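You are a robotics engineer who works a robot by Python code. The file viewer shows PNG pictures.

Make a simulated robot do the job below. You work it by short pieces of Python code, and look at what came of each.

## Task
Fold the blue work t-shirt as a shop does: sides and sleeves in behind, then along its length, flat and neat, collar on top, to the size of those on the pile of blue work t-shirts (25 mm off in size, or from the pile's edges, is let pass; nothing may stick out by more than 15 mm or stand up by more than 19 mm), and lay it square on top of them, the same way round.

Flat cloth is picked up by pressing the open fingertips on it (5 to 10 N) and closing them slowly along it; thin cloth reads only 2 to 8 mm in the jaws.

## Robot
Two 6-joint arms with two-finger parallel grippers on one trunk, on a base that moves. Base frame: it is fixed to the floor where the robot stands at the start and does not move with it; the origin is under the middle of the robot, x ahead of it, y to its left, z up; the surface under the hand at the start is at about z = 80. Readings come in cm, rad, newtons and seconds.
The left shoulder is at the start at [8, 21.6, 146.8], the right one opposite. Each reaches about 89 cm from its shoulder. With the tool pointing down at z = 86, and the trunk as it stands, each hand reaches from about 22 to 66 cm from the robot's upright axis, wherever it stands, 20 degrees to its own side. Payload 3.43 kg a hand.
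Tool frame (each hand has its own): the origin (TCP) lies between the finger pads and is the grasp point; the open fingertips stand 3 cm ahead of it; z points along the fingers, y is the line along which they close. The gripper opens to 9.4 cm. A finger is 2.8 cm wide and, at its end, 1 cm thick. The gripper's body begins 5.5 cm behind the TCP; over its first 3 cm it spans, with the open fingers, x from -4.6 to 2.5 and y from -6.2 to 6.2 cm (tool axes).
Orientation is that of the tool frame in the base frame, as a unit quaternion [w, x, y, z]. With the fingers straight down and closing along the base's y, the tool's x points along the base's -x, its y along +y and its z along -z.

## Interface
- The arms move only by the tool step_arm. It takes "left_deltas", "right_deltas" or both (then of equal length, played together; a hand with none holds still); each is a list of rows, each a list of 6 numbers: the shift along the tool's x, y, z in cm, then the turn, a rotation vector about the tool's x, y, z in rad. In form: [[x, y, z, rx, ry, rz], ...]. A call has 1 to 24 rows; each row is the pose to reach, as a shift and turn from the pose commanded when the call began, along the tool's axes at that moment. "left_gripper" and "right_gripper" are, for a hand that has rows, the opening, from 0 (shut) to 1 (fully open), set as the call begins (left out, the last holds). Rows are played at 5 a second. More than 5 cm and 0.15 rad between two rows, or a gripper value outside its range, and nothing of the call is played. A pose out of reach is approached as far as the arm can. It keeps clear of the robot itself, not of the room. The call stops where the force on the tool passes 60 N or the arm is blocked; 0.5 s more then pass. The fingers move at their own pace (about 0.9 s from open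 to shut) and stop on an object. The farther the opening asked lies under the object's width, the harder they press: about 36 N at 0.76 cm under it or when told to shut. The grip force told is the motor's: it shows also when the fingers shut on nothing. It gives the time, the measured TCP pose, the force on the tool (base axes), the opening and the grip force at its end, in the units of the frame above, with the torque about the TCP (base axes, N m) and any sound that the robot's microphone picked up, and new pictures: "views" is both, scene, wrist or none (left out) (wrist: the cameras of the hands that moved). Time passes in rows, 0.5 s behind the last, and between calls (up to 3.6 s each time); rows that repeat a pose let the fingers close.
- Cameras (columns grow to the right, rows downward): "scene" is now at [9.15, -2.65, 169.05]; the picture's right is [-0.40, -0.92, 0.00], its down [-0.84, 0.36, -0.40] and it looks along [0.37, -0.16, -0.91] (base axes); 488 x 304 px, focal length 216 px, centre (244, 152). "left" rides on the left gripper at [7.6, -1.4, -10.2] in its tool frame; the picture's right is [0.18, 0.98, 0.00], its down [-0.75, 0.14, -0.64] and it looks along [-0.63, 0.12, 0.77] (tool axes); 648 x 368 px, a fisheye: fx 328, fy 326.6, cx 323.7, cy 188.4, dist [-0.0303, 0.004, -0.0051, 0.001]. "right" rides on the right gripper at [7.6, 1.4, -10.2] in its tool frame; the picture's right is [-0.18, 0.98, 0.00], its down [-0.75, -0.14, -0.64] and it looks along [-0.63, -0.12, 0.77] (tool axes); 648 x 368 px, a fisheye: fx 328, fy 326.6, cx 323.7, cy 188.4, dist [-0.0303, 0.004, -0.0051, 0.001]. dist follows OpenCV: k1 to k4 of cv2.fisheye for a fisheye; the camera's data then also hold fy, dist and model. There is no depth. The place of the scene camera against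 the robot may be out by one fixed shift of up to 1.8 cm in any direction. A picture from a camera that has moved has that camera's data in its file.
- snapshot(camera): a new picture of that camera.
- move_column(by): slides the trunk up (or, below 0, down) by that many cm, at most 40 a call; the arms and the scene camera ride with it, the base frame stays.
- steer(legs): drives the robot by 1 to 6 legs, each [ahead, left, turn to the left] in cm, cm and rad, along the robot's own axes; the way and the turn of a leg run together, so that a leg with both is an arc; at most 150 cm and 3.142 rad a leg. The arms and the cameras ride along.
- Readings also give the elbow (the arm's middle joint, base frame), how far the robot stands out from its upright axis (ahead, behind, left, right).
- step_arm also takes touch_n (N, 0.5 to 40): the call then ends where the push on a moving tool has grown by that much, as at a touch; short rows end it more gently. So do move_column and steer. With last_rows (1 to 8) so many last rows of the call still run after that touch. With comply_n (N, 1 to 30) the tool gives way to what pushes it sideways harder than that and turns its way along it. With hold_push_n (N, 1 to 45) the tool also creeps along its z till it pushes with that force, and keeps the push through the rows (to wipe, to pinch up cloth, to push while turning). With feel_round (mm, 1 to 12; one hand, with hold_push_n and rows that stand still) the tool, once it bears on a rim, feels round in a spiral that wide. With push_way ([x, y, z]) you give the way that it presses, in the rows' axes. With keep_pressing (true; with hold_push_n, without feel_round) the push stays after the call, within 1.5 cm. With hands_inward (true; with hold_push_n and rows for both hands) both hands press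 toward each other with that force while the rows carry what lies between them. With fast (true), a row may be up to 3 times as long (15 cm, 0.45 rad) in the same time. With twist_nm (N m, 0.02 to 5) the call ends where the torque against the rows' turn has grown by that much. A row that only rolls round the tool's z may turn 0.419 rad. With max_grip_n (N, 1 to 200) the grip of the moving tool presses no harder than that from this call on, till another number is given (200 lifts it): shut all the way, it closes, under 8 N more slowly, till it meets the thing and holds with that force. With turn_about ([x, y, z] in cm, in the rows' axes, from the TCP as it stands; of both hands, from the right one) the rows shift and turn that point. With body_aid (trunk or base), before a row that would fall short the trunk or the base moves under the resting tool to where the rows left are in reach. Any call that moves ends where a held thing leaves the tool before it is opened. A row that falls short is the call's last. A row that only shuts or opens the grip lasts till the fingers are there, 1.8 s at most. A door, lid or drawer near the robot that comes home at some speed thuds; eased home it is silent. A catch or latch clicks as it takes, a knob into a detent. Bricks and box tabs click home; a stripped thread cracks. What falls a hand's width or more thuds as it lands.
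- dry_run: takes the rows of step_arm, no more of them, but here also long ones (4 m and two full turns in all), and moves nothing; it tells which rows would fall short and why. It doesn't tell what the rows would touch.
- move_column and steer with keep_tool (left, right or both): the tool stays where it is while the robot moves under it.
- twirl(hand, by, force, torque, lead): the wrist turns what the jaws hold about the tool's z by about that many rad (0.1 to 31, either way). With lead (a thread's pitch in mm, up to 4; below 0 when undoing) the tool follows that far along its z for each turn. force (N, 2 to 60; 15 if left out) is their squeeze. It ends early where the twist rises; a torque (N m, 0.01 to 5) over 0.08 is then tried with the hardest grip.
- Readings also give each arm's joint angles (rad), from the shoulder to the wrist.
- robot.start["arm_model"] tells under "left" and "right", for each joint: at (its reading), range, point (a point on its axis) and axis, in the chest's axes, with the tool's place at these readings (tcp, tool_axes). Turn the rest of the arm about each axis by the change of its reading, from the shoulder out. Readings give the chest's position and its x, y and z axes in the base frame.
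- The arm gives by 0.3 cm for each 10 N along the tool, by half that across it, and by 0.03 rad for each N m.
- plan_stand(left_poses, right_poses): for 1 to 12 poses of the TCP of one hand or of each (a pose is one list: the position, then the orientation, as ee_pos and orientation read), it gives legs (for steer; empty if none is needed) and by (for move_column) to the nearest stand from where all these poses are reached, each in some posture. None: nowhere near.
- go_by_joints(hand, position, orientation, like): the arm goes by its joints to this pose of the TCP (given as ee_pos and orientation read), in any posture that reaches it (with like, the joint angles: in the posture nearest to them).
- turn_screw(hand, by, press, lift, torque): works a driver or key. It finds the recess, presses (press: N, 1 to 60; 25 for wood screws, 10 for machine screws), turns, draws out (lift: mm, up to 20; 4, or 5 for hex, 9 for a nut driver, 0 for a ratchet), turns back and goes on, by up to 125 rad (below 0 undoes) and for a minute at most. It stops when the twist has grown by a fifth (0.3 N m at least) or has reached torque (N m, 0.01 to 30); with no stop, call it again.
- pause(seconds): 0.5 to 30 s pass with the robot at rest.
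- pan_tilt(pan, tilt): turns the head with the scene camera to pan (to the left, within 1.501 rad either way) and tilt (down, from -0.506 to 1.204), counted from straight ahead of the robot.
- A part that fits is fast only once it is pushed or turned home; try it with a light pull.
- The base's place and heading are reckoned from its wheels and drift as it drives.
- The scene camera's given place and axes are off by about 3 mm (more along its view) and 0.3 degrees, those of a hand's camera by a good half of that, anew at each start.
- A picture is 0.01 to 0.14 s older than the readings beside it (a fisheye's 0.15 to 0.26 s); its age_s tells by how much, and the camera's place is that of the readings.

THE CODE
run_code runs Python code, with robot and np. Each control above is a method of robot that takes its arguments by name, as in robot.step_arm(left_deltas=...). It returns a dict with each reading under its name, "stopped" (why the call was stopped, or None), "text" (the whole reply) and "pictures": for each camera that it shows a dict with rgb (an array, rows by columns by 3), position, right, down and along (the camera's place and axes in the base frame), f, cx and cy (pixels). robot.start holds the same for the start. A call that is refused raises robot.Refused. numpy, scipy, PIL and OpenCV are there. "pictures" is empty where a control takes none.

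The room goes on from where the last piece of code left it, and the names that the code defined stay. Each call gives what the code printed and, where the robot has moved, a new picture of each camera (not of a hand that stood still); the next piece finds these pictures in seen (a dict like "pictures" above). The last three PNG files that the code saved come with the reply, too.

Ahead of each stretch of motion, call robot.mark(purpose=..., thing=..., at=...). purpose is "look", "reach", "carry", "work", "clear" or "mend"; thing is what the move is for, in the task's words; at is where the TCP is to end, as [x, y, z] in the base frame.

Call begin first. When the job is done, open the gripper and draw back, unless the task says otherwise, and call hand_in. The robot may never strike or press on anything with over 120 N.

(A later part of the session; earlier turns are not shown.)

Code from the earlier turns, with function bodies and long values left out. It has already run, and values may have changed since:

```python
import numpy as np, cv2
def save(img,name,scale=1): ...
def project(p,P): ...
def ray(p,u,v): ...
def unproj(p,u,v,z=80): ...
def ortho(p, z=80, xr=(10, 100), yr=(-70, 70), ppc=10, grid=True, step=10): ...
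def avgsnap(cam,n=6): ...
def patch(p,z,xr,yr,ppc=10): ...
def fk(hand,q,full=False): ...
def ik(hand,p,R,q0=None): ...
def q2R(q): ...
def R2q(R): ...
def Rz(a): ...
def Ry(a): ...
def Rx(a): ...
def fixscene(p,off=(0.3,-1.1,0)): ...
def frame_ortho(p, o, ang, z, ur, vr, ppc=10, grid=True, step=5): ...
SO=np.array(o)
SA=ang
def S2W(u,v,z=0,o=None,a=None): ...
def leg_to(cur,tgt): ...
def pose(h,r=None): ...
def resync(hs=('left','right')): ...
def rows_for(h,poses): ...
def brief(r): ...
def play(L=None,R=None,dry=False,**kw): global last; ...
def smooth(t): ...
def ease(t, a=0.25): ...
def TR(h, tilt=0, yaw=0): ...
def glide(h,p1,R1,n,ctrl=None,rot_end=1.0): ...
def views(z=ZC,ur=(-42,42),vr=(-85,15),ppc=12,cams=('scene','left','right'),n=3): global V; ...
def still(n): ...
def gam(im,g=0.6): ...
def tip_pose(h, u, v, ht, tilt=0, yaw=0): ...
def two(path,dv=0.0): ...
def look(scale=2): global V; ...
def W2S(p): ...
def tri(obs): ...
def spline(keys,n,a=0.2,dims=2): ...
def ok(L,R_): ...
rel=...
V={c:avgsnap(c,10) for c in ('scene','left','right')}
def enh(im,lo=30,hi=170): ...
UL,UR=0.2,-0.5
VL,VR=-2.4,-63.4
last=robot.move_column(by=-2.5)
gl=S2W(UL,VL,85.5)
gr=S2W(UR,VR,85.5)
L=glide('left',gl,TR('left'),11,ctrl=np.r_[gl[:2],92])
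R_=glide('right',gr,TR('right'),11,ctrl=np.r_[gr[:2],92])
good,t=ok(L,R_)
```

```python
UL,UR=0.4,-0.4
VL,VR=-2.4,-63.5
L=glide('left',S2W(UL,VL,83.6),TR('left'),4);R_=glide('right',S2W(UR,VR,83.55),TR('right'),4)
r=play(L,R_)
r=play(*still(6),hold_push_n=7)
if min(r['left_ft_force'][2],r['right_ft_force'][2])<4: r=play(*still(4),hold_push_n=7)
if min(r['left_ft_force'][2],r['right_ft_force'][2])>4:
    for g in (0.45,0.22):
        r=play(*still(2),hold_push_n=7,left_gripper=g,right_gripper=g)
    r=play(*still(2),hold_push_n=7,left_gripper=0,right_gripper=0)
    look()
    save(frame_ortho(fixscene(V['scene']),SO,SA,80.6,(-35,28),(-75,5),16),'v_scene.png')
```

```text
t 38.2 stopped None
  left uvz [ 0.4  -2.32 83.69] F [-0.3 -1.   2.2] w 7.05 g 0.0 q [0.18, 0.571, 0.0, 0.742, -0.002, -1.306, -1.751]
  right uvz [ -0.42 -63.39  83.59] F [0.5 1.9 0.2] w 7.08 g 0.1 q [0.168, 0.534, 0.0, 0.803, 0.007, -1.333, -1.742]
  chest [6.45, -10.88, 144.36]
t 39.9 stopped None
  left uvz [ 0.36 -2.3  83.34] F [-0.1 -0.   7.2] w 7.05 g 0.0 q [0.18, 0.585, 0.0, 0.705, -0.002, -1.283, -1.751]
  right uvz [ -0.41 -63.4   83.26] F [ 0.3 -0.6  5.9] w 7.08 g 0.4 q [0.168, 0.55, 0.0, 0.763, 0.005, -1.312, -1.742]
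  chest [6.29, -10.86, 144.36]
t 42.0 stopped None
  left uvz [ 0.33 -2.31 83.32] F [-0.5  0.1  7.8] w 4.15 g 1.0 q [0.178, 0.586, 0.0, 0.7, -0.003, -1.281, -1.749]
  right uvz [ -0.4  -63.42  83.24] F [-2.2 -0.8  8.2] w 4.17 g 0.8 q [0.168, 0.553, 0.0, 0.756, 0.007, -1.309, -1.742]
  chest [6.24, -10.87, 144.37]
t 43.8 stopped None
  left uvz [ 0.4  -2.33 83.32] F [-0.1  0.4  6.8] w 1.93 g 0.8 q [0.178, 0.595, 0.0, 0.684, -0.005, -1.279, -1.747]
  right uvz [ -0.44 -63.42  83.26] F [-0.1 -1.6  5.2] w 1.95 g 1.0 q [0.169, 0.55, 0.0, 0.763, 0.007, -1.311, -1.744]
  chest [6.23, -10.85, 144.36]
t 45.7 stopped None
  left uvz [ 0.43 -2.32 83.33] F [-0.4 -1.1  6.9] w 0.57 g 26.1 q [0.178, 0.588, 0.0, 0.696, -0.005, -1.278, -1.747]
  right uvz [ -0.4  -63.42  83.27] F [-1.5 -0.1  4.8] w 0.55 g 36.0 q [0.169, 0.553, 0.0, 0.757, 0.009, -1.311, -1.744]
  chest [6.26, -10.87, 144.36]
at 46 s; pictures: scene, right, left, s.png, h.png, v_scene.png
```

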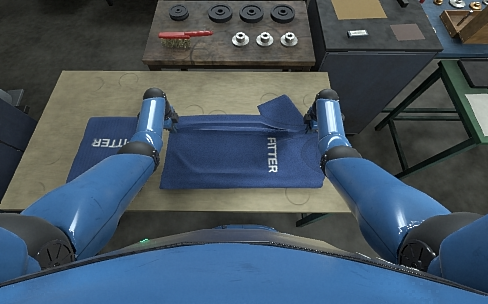

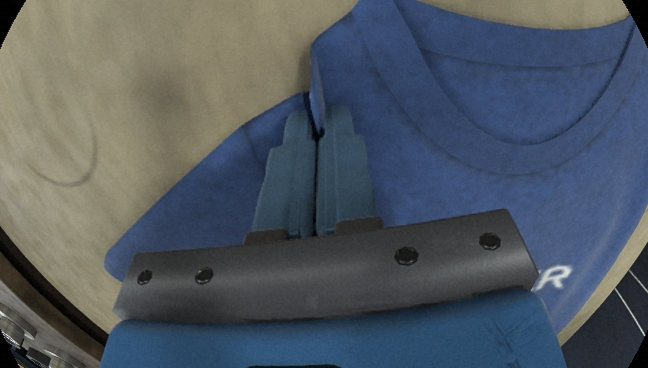

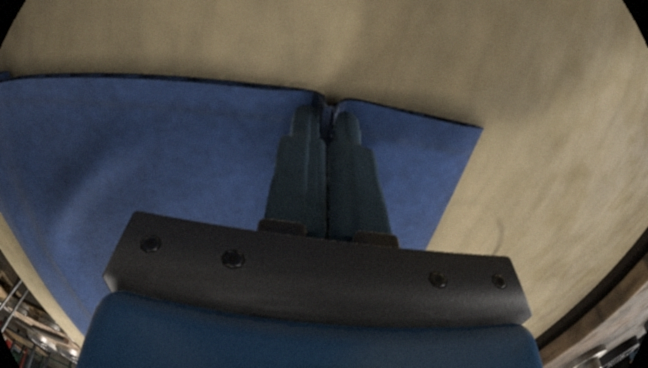

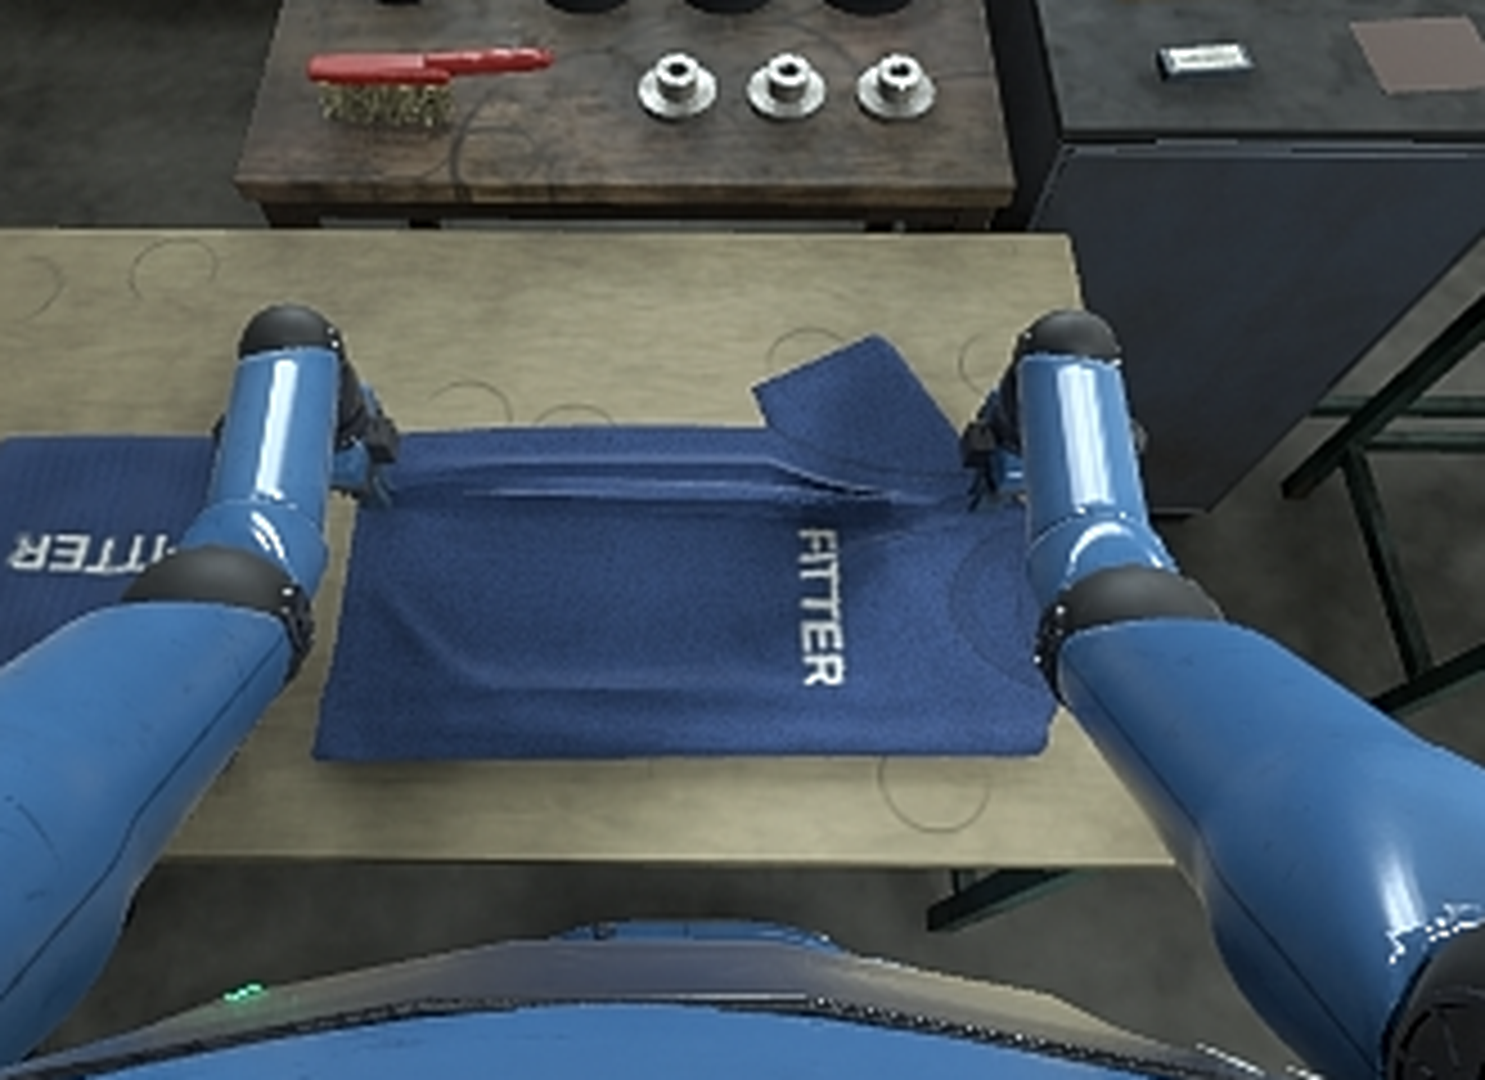

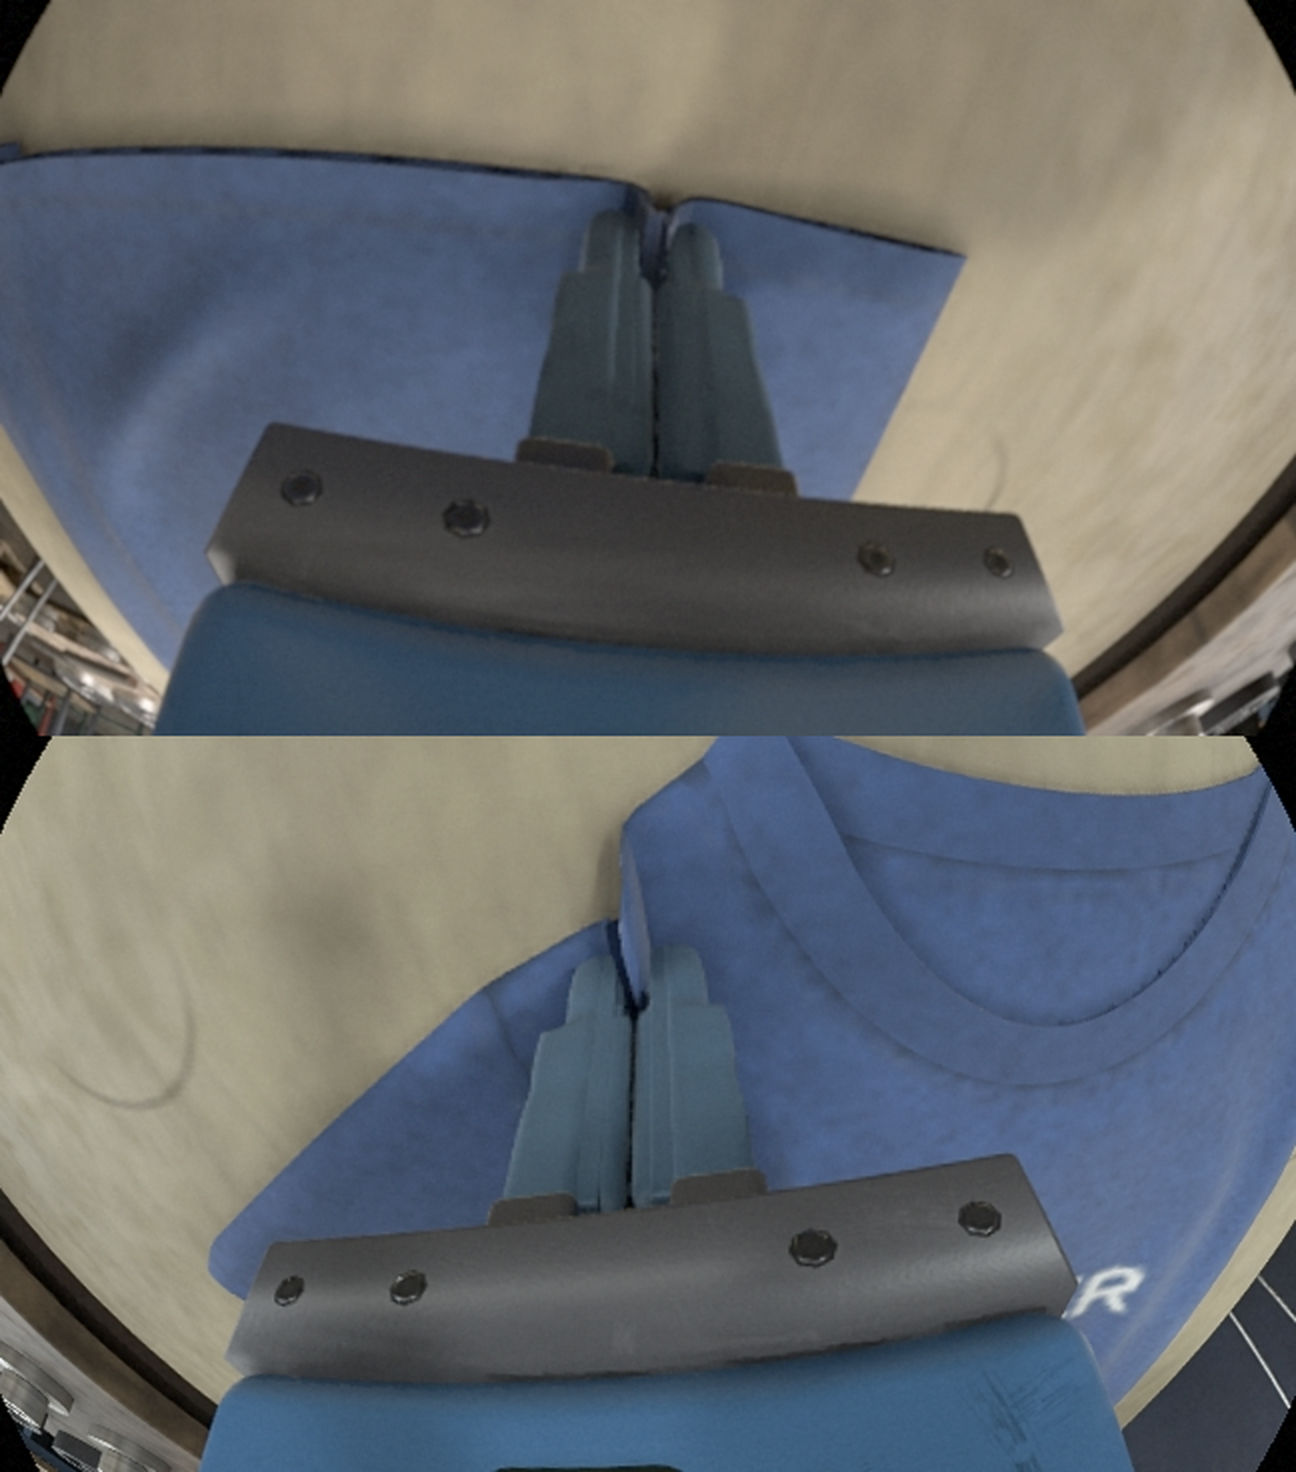

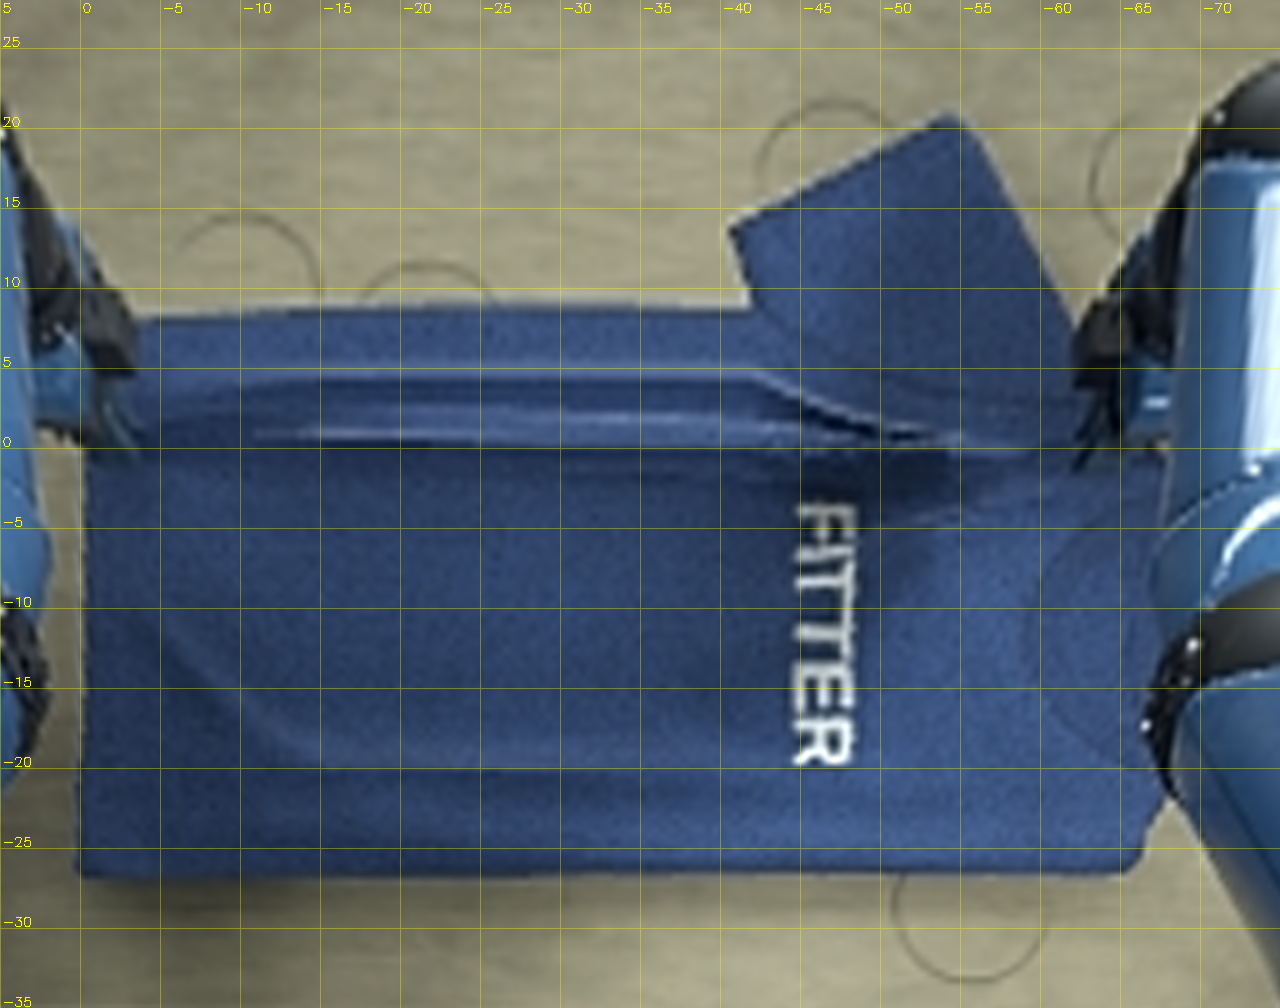

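```python
robot.mark(purpose='work',thing='blue work t-shirt: fold far side and sleeve in behind',at=[float(x) for x in tip_pose('left',-2.8,VL,1.3,0)[0]])
last=robot.move_column(by=4);brief(last);resync()
def two(path,dv=0.0,du=0.35):
    return [tip_pose('left',u+du,VL+dv,ht,t) for u,ht,t in path],[tip_pose('right',u-du,VR-dv,ht,t) for u,ht,t in path]
up=spline([(0,3.9,0),(-3,9.5,-3),(-9,16.5,-9),(-17,22.3,-15),(-26,25,-19)],16)
L,R_=two(up,0.25)
good,t=ok(L,R_);print(t)
if good:
    r=play(L,R_);look()
```

```text
t 46.9 stopped None
  left uvz [ 0.45 -2.37 86.93] F [ 0.2  0.5 -1. ] w 0.57 g 25.9 q [0.178, 0.588, 0.0, 0.689, -0.003, -1.272, -1.747]
  right uvz [ -0.36 -63.45  86.95] F [ 0.2  0.7 -1. ] w 0.55 g 35.6 q [0.169, 0.552, 0.0, 0.756, 0.009, -1.309, -1.745]
  chest [6.52, -10.89, 148.29]
every row is in reach
t 50.7 stopped None
  left uvz [-26.62  -2.25 108.32] F [ 1.1 -2.4  0.9] w 0.55 g 25.2 q [0.478, -0.314, 0.0, 2.492, 0.154, -1.883, -1.977]
  right uvz [-27.29 -63.7  108.11] F [ 2.1  0.7 -1.9] w 0.55 g 36.2 q [0.471, -0.347, 0.0, 2.506, 0.157, -1.857, -1.977]
  chest [6.44, -10.88, 148.29]
at 52 s; pictures: scene, right, left, s.png, h.png
```

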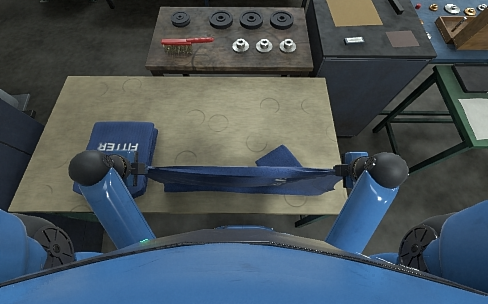

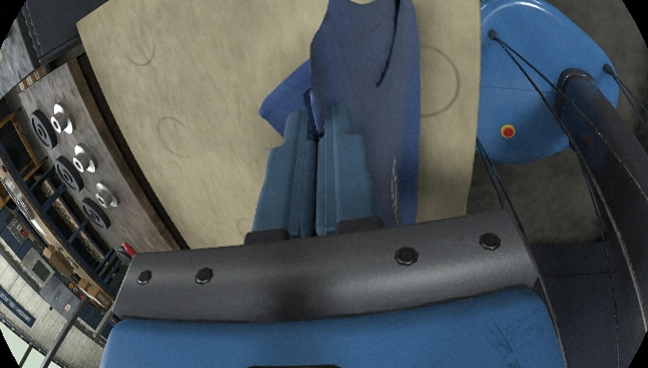

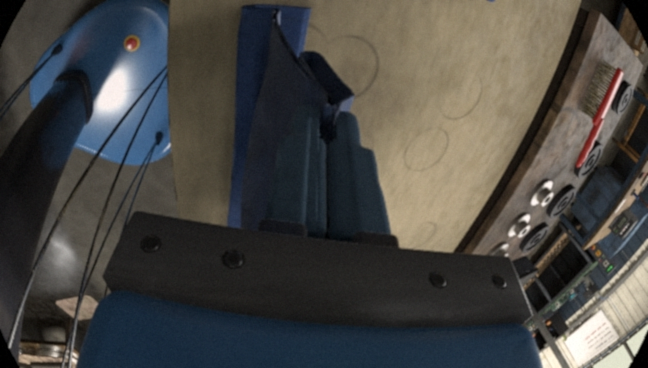

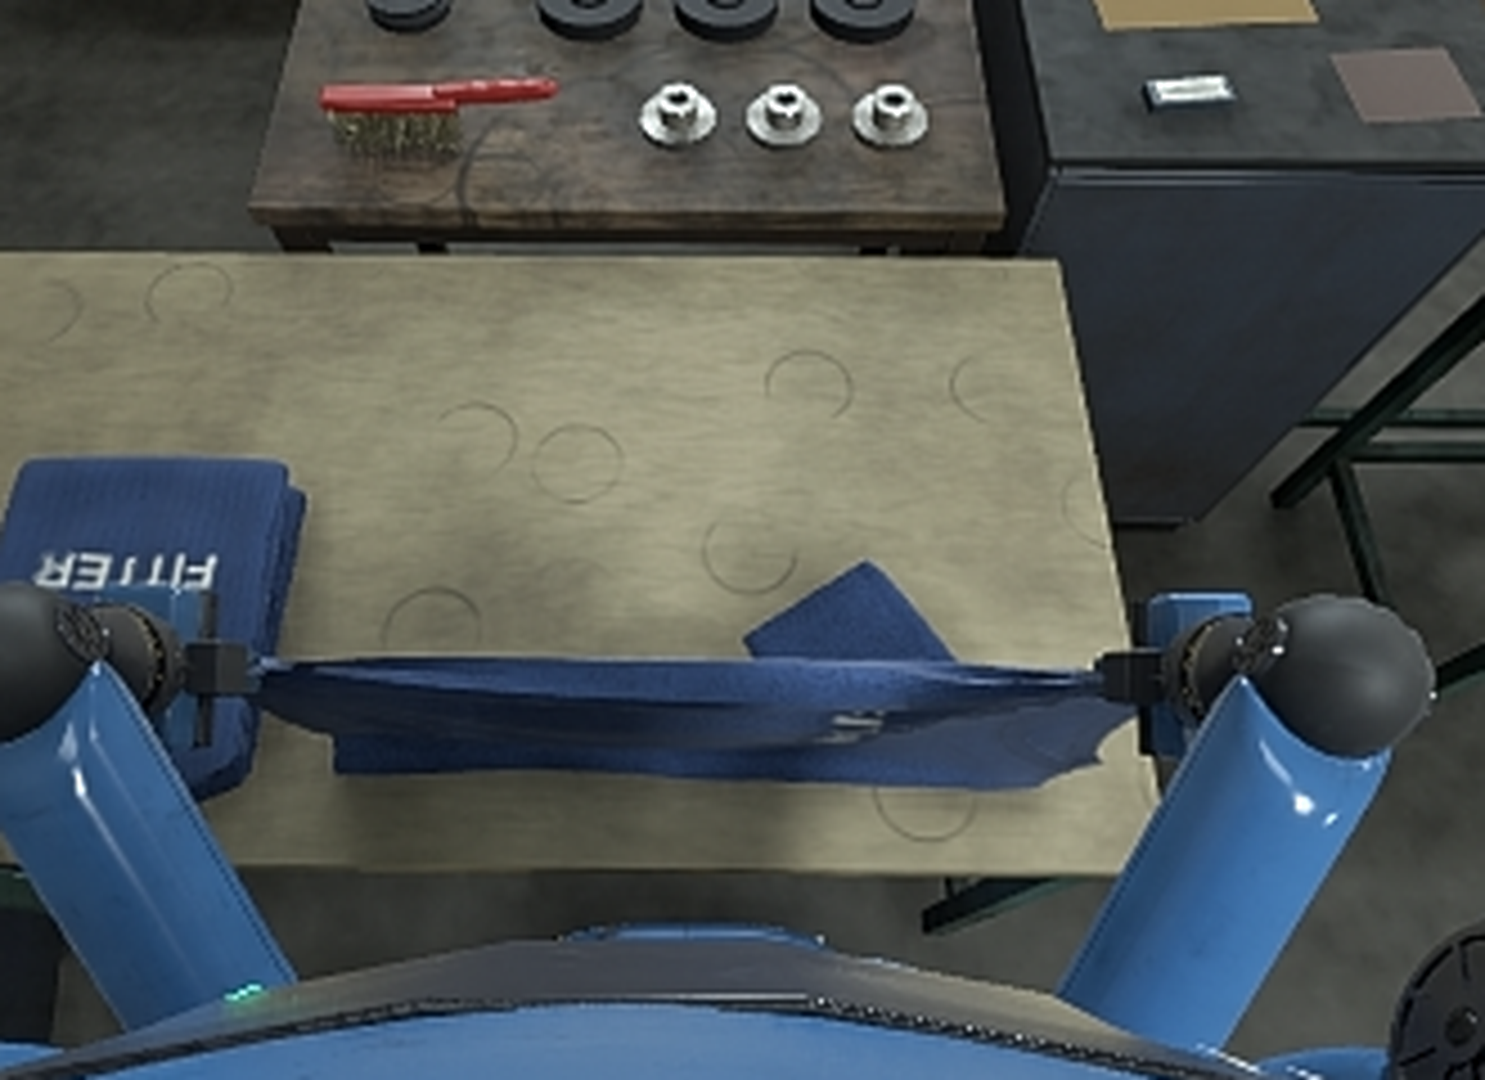

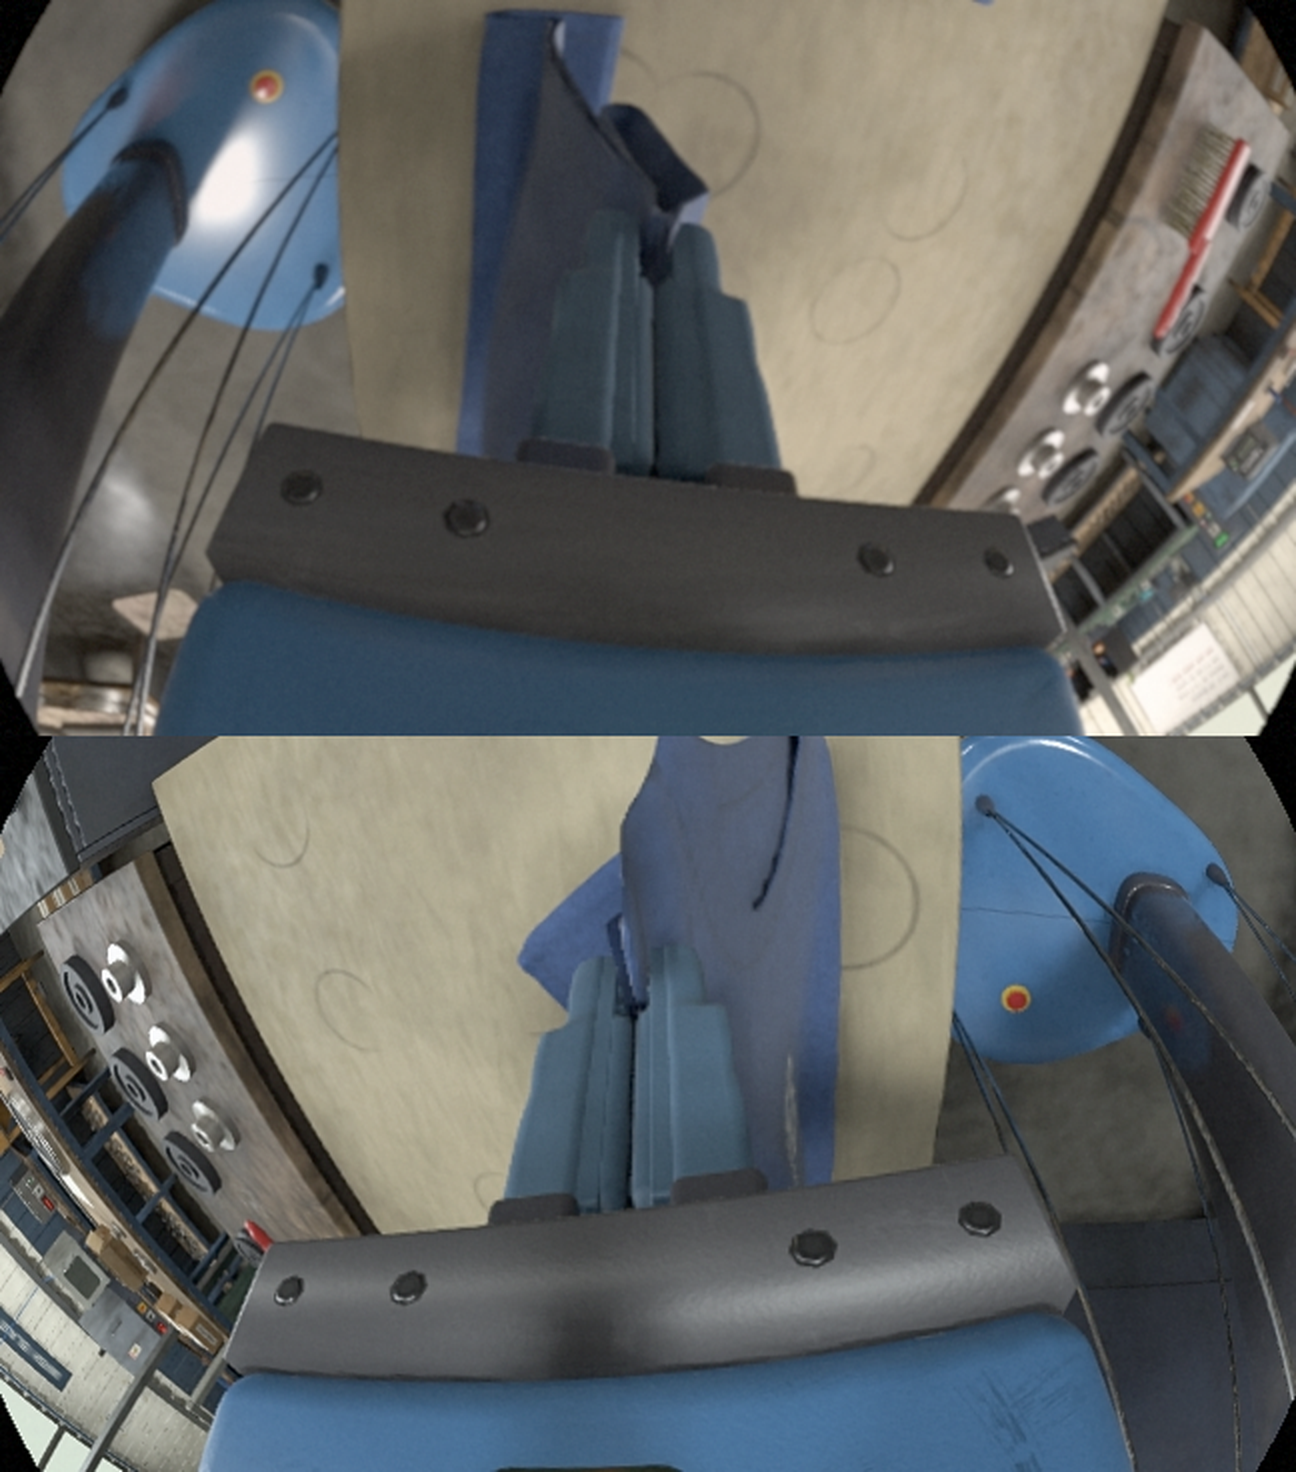

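```python
sc=fixscene(V['scene'])
print('near sleeve tip',tri([(sc,868/4.5+90,562/4.5+20),(V['right'],260,113)]))
print('near flap corner',W2S(unproj(V['left'],311,8,80.5)),'near fold',W2S(unproj(V['left'],243,7,81)))
def chest_frame(r=None,dz=0,base=None):
    r=last if r is None else r
    c=np.array(r['chest position'],float)+[0,0,dz]
    ax=np.array(r['chest axes'])
    a=np.arctan2(ax[1][0],ax[0][0])
    if base is not None: c[:2]=base[:2];a=base[2]
    return c,Rz(a)
def ikw(h,P,dz=0,base=None,q0=None):
    c,Rc=chest_frame(dz=dz,base=base)
    return ik(h,Rc.T@(P[0]-c),Rc.T@P[1],last[h+'_joint angles'] if q0 is None else q0)
print(chest_frame(),ikw('left',pose('left')))
for dz in (0,-4,-6,-8,-10,-12,-14):
    o_=[]
    for k in [(-19.5,16,-12),(-12.5,8,0),(-12.5,8,8),(-2.6,1.5,15),(-2.6,1.5,22),(-2.6,1.5,30),(1,1.3,10),(4,1.5,0)]:
        q,e=ikw('left',two([k])[0][0],dz);o_.append((round(e,1),round(q[3],2),round(q[5],2)))
    print(dz,[tuple(float(x) for x in a) for a in o_])
```

```text
near sleeve tip (array([ -5.8, -52.2,  81.4]), array([0.07, 0.07]))
near flap corner [-18.85457465  -0.35141002  80.5       ] near fold [-26.74923833  -0.74392897  81.        ]
(array([  6.44, -10.88, 148.29]), array([[ 0.98688936, -0.16139826,  0.        ],
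       [ 0.16139826,  0.98688936,  0.        ],
       [ 0.        ,  0.        ,  1.        ]])) (array([-0.02069641, -0.12954898,  0.        ,  2.33530118,  0.09952143,
       -1.89324873, -1.82620113]), np.float64(1.978037257441113e-11))
0 [(0.0, 1.9, -1.71), (0.0, 1.25, -1.58), (0.0, 1.07, -1.65), (7.0, 0.22, -1.21), (9.2, 0.22, -1.29), (11.8, 0.22, -1.39), (8.1, 0.22, -1.12), (7.3, 0.22, -0.96)]
-4 [(0.0, 1.99, -1.84), (0.0, 1.38, -1.71), (0.0, 1.22, -1.79), (5.1, 0.22, -1.28), (7.4, 0.22, -1.37), (10.0, 0.22, -1.47), (6.2, 0.22, -1.19), (5.3, 0.22, -1.04)]
-6 [(0.0, 2.03, -1.9), (0.0, 1.44, -1.77), (0.0, 1.28, -1.85), (4.2, 0.22, -1.32), (6.5, 0.22, -1.41), (9.2, 0.22, -1.5), (5.3, 0.22, -1.23), (4.4, 0.22, -1.08)]
-8 [(0.0, 2.07, -1.96), (0.0, 1.49, -1.83), (0.0, 1.34, -1.91), (3.4, 0.22, -1.36), (5.7, 0.22, -1.45), (8.3, 0.22, -1.54), (4.5, 0.22, -1.27), (3.5, 0.22, -1.12)]
-10 [(0.4, 2.11, -2.01), (0.0, 1.54, -1.89), (0.0, 1.39, -1.97), (2.6, 0.22, -1.41), (4.9, 0.22, -1.49), (7.5, 0.22, -1.58), (3.7, 0.22, -1.31), (2.7, 0.22, -1.16)]
-12 [(1.8, 2.13, -2.01), (0.0, 1.58, -1.95), (0.5, 1.43, -2.01), (1.8, 0.22, -1.45), (4.1, 0.22, -1.53), (6.8, 0.22, -1.62), (2.9, 0.22, -1.35), (1.9, 0.22, -1.2)]
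-14 [(3.2, 2.16, -2.01), (0.0, 1.62, -2.0), (2.0, 1.44, -2.01), (1.1, 0.22, -1.49), (3.4, 0.22, -1.57), (6.1, 0.22, -1.66), (2.2, 0.22, -1.39), (1.2, 0.22, -1.24)]
at 52 s; pictures: none, as the robot has not moved
```

```python
def chest_frame(r=None,dz=0,base=None):
    r=last if r is None else r
    c=np.array(r['chest position'],float)+[0,0,dz]
    ax=np.array(r['chest axes'])
    a=np.arctan2(ax[0][1],ax[0][0])
    if base is not None: c[:2]=base[:2];a=base[2]
    return c,Rz(a)
print(ikw('left',pose('left')),last['left_joint angles'])
for dz in (0,-4,-6,-8,-10,-12,-14):
    o_=[]
    for k in [(-19.5,16,-12),(-12.5,8,0),(-12.5,8,8),(-2.2,1.5,15),(-2.2,1.5,22),(-2.2,1.5,30),(1,1.3,10),(4,1.5,0)]:
        q,e=ikw('left',two([k])[0][0],dz);o_.append((round(e,1),round(q[3],2),round(q[5],2)))
    print(dz,[tuple(float(x) for x in a) for a in o_])
save(gam(frame_ortho(V['left'],SO,SA,80.7,(-35,0),(-30,5),24),0.7),'a.png')
save(gam(frame_ortho(V['right'],SO,SA,80.9,(-35,0),(-72,-37),24),0.7),'b.png')
```

```text
(array([ 0.47622487, -0.31420704,  0.        ,  2.49127416,  0.15306317,
       -1.88251306, -1.97669112]), np.float64(1.5123849745701793e-14)) [0.478, -0.314, 0.0, 2.492, 0.154, -1.883, -1.977]
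0 [(0.0, 2.08, -1.72), (0.0, 1.53, -1.66), (0.0, 1.4, -1.76), (2.5, 0.22, -1.24), (4.7, 0.22, -1.33), (7.3, 0.22, -1.42), (3.2, 0.22, -1.15), (2.3, 0.22, -1.0)]
-4 [(0.0, 2.18, -1.86), (0.0, 1.65, -1.78), (0.0, 1.52, -1.88), (0.5, 0.22, -1.32), (2.8, 0.22, -1.41), (5.4, 0.22, -1.51), (1.2, 0.22, -1.23), (0.2, 0.22, -1.08)]
-6 [(0.0, 2.23, -1.92), (0.0, 1.7, -1.84), (0.0, 1.58, -1.94), (0.0, 0.47, -1.49), (1.8, 0.22, -1.45), (4.5, 0.22, -1.55), (0.3, 0.22, -1.28), (0.0, 0.54, -1.28)]
-8 [(0.0, 2.27, -1.99), (0.0, 1.75, -1.9), (0.0, 1.63, -2.0), (0.0, 0.66, -1.62), (0.9, 0.22, -1.49), (3.6, 0.22, -1.59), (0.0, 0.52, -1.47), (0.0, 0.7, -1.39)]
-10 [(1.1, 2.31, -2.01), (0.0, 1.8, -1.96), (1.4, 1.66, -2.01), (0.0, 0.78, -1.71), (0.1, 0.22, -1.54), (2.7, 0.22, -1.63), (0.0, 0.68, -1.58), (0.0, 0.81, -1.48)]
-12 [(2.5, 2.34, -2.01), (0.4, 1.84, -2.01), (2.9, 1.7, -2.01), (0.0, 0.88, -1.79), (0.0, 0.54, -1.74), (1.9, 0.22, -1.67), (0.0, 0.79, -1.66), (0.0, 0.9, -1.55)]
-14 [(3.8, 2.38, -2.01), (1.8, 1.87, -2.01), (4.4, 1.73, -2.01), (0.0, 0.96, -1.86), (0.0, 0.68, -1.84), (1.2, 0.22, -1.71), (0.0, 0.88, -1.74), (0.0, 0.98, -1.62)]
at 52 s; pictures: a.png, b.png
```

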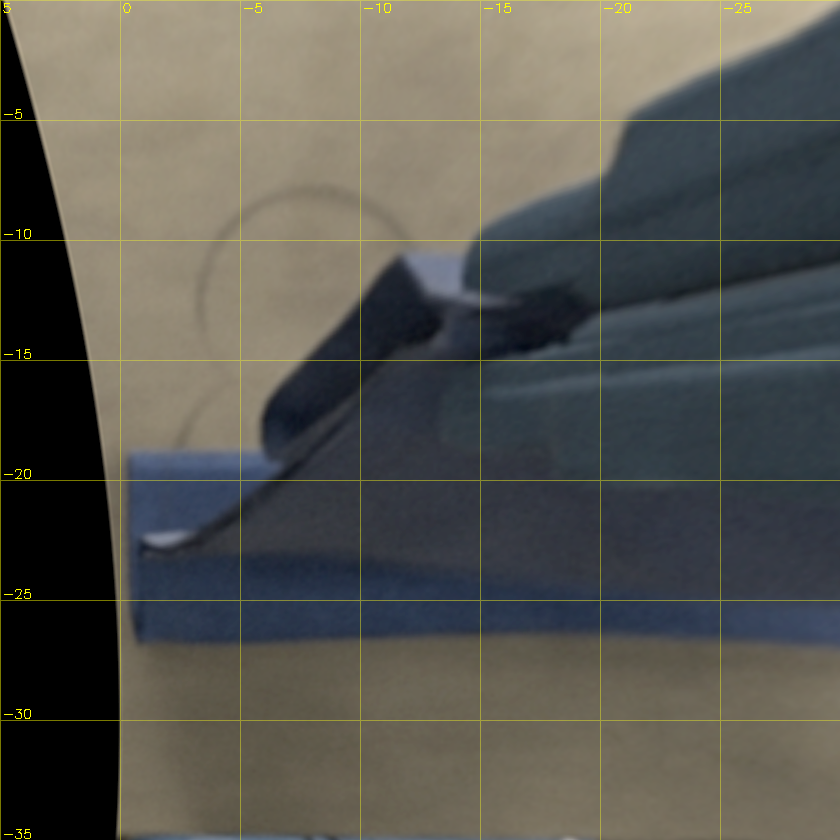

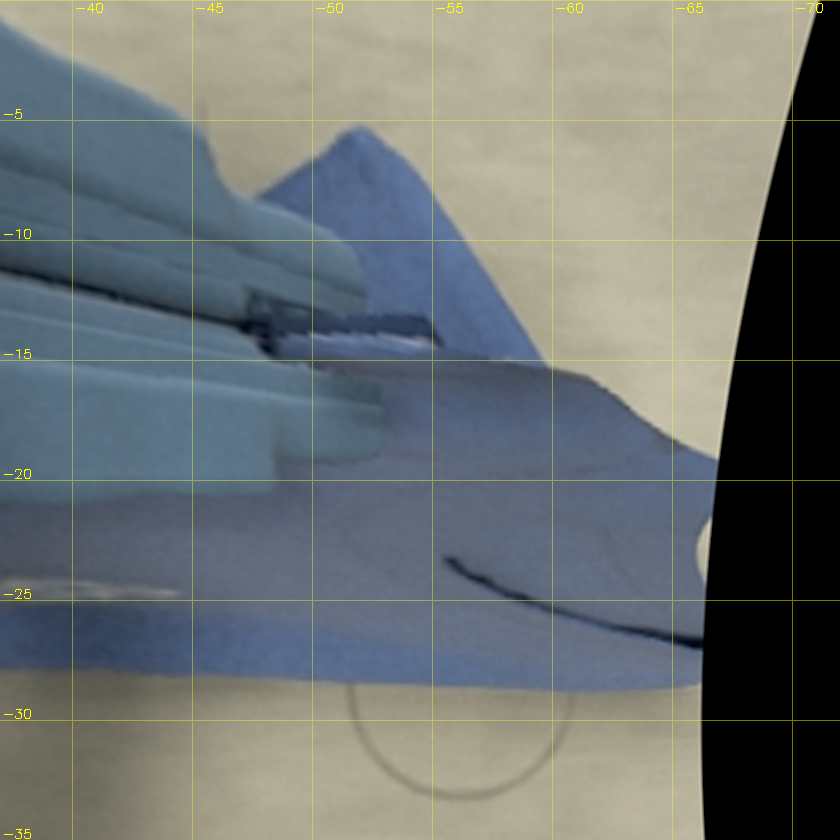

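```python
down=spline([(-26,25,-19),(-24.6,22.3,-18),(-19.3,16,-11),(-12.5,8.3,0)],12)
L,R_=two(down,0.25,0.45)
good,t=ok(L,R_);print(t)
if good:
    r=play(L,R_)
    V1={c:avgsnap(c,2) for c in ('scene','left','right')}
    save(np.vstack([gam(V1['left']['rgb'],0.7),gam(V1['right']['rgb'],0.8)]),'h1.png',2)
    last=robot.move_column(by=-9,keep_tool='both');brief(last);resync()
    down=spline([(-12.5,8.3,0),(-7,3.4,9),(-1.95,1.5,17)],8)
    L,R_=two(down,0.25,0.55)
    good,t=ok(L,R_);print(t)
    if good:
        r=play(L,R_);look()
```

```text
every row is in reach
t 54.7 stopped None
  left uvz [-12.13  -2.23  91.81] F [ 0.1 -1.3 -0.2] w 0.55 g 25.0 q [0.237, 0.131, 0.0, 1.539, 0.002, -1.667, -1.808]
  right uvz [-12.85 -63.71  91.61] F [ 0.3 -0.5 -0.9] w 0.55 g 35.8 q [0.223, 0.105, 0.0, 1.566, -0.003, -1.66, -1.801]
  chest [6.39, -10.88, 148.29]
t 57.1 stopped None
  left uvz [-12.08  -2.18  91.86] F [-0.6 -1.7 -0.2] w 0.55 g 25.0 q [0.239, 0.162, 0.0, 1.785, 0.002, -1.944, -1.808]
  right uvz [-12.79 -63.71  91.7 ] F [-0.5  0.9 -1. ] w 0.55 g 36.4 q [0.223, 0.141, 0.0, 1.808, -0.003, -1.946, -1.801]
  chest [6.44, -10.88, 139.31]
every row is in reach
t 59.4 stopped None
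  left uvz [-0.58 -2.08 84.64] F [ 0.9 -1.5  0.9] w 0.55 g 24.9 q [0.166, 0.778, 0.0, 0.525, -0.056, -1.602, -1.728]
  right uvz [ -1.64 -63.8   84.76] F [ 0.  -0.2 -1.3] w 0.53 g 36.3 q [0.161, 0.689, 0.0, 0.702, -0.044, -1.679, -1.73]
  chest [6.4, -10.88, 139.36]
at 60 s; pictures: scene, right, left, h1.png, s.png, h.png
```

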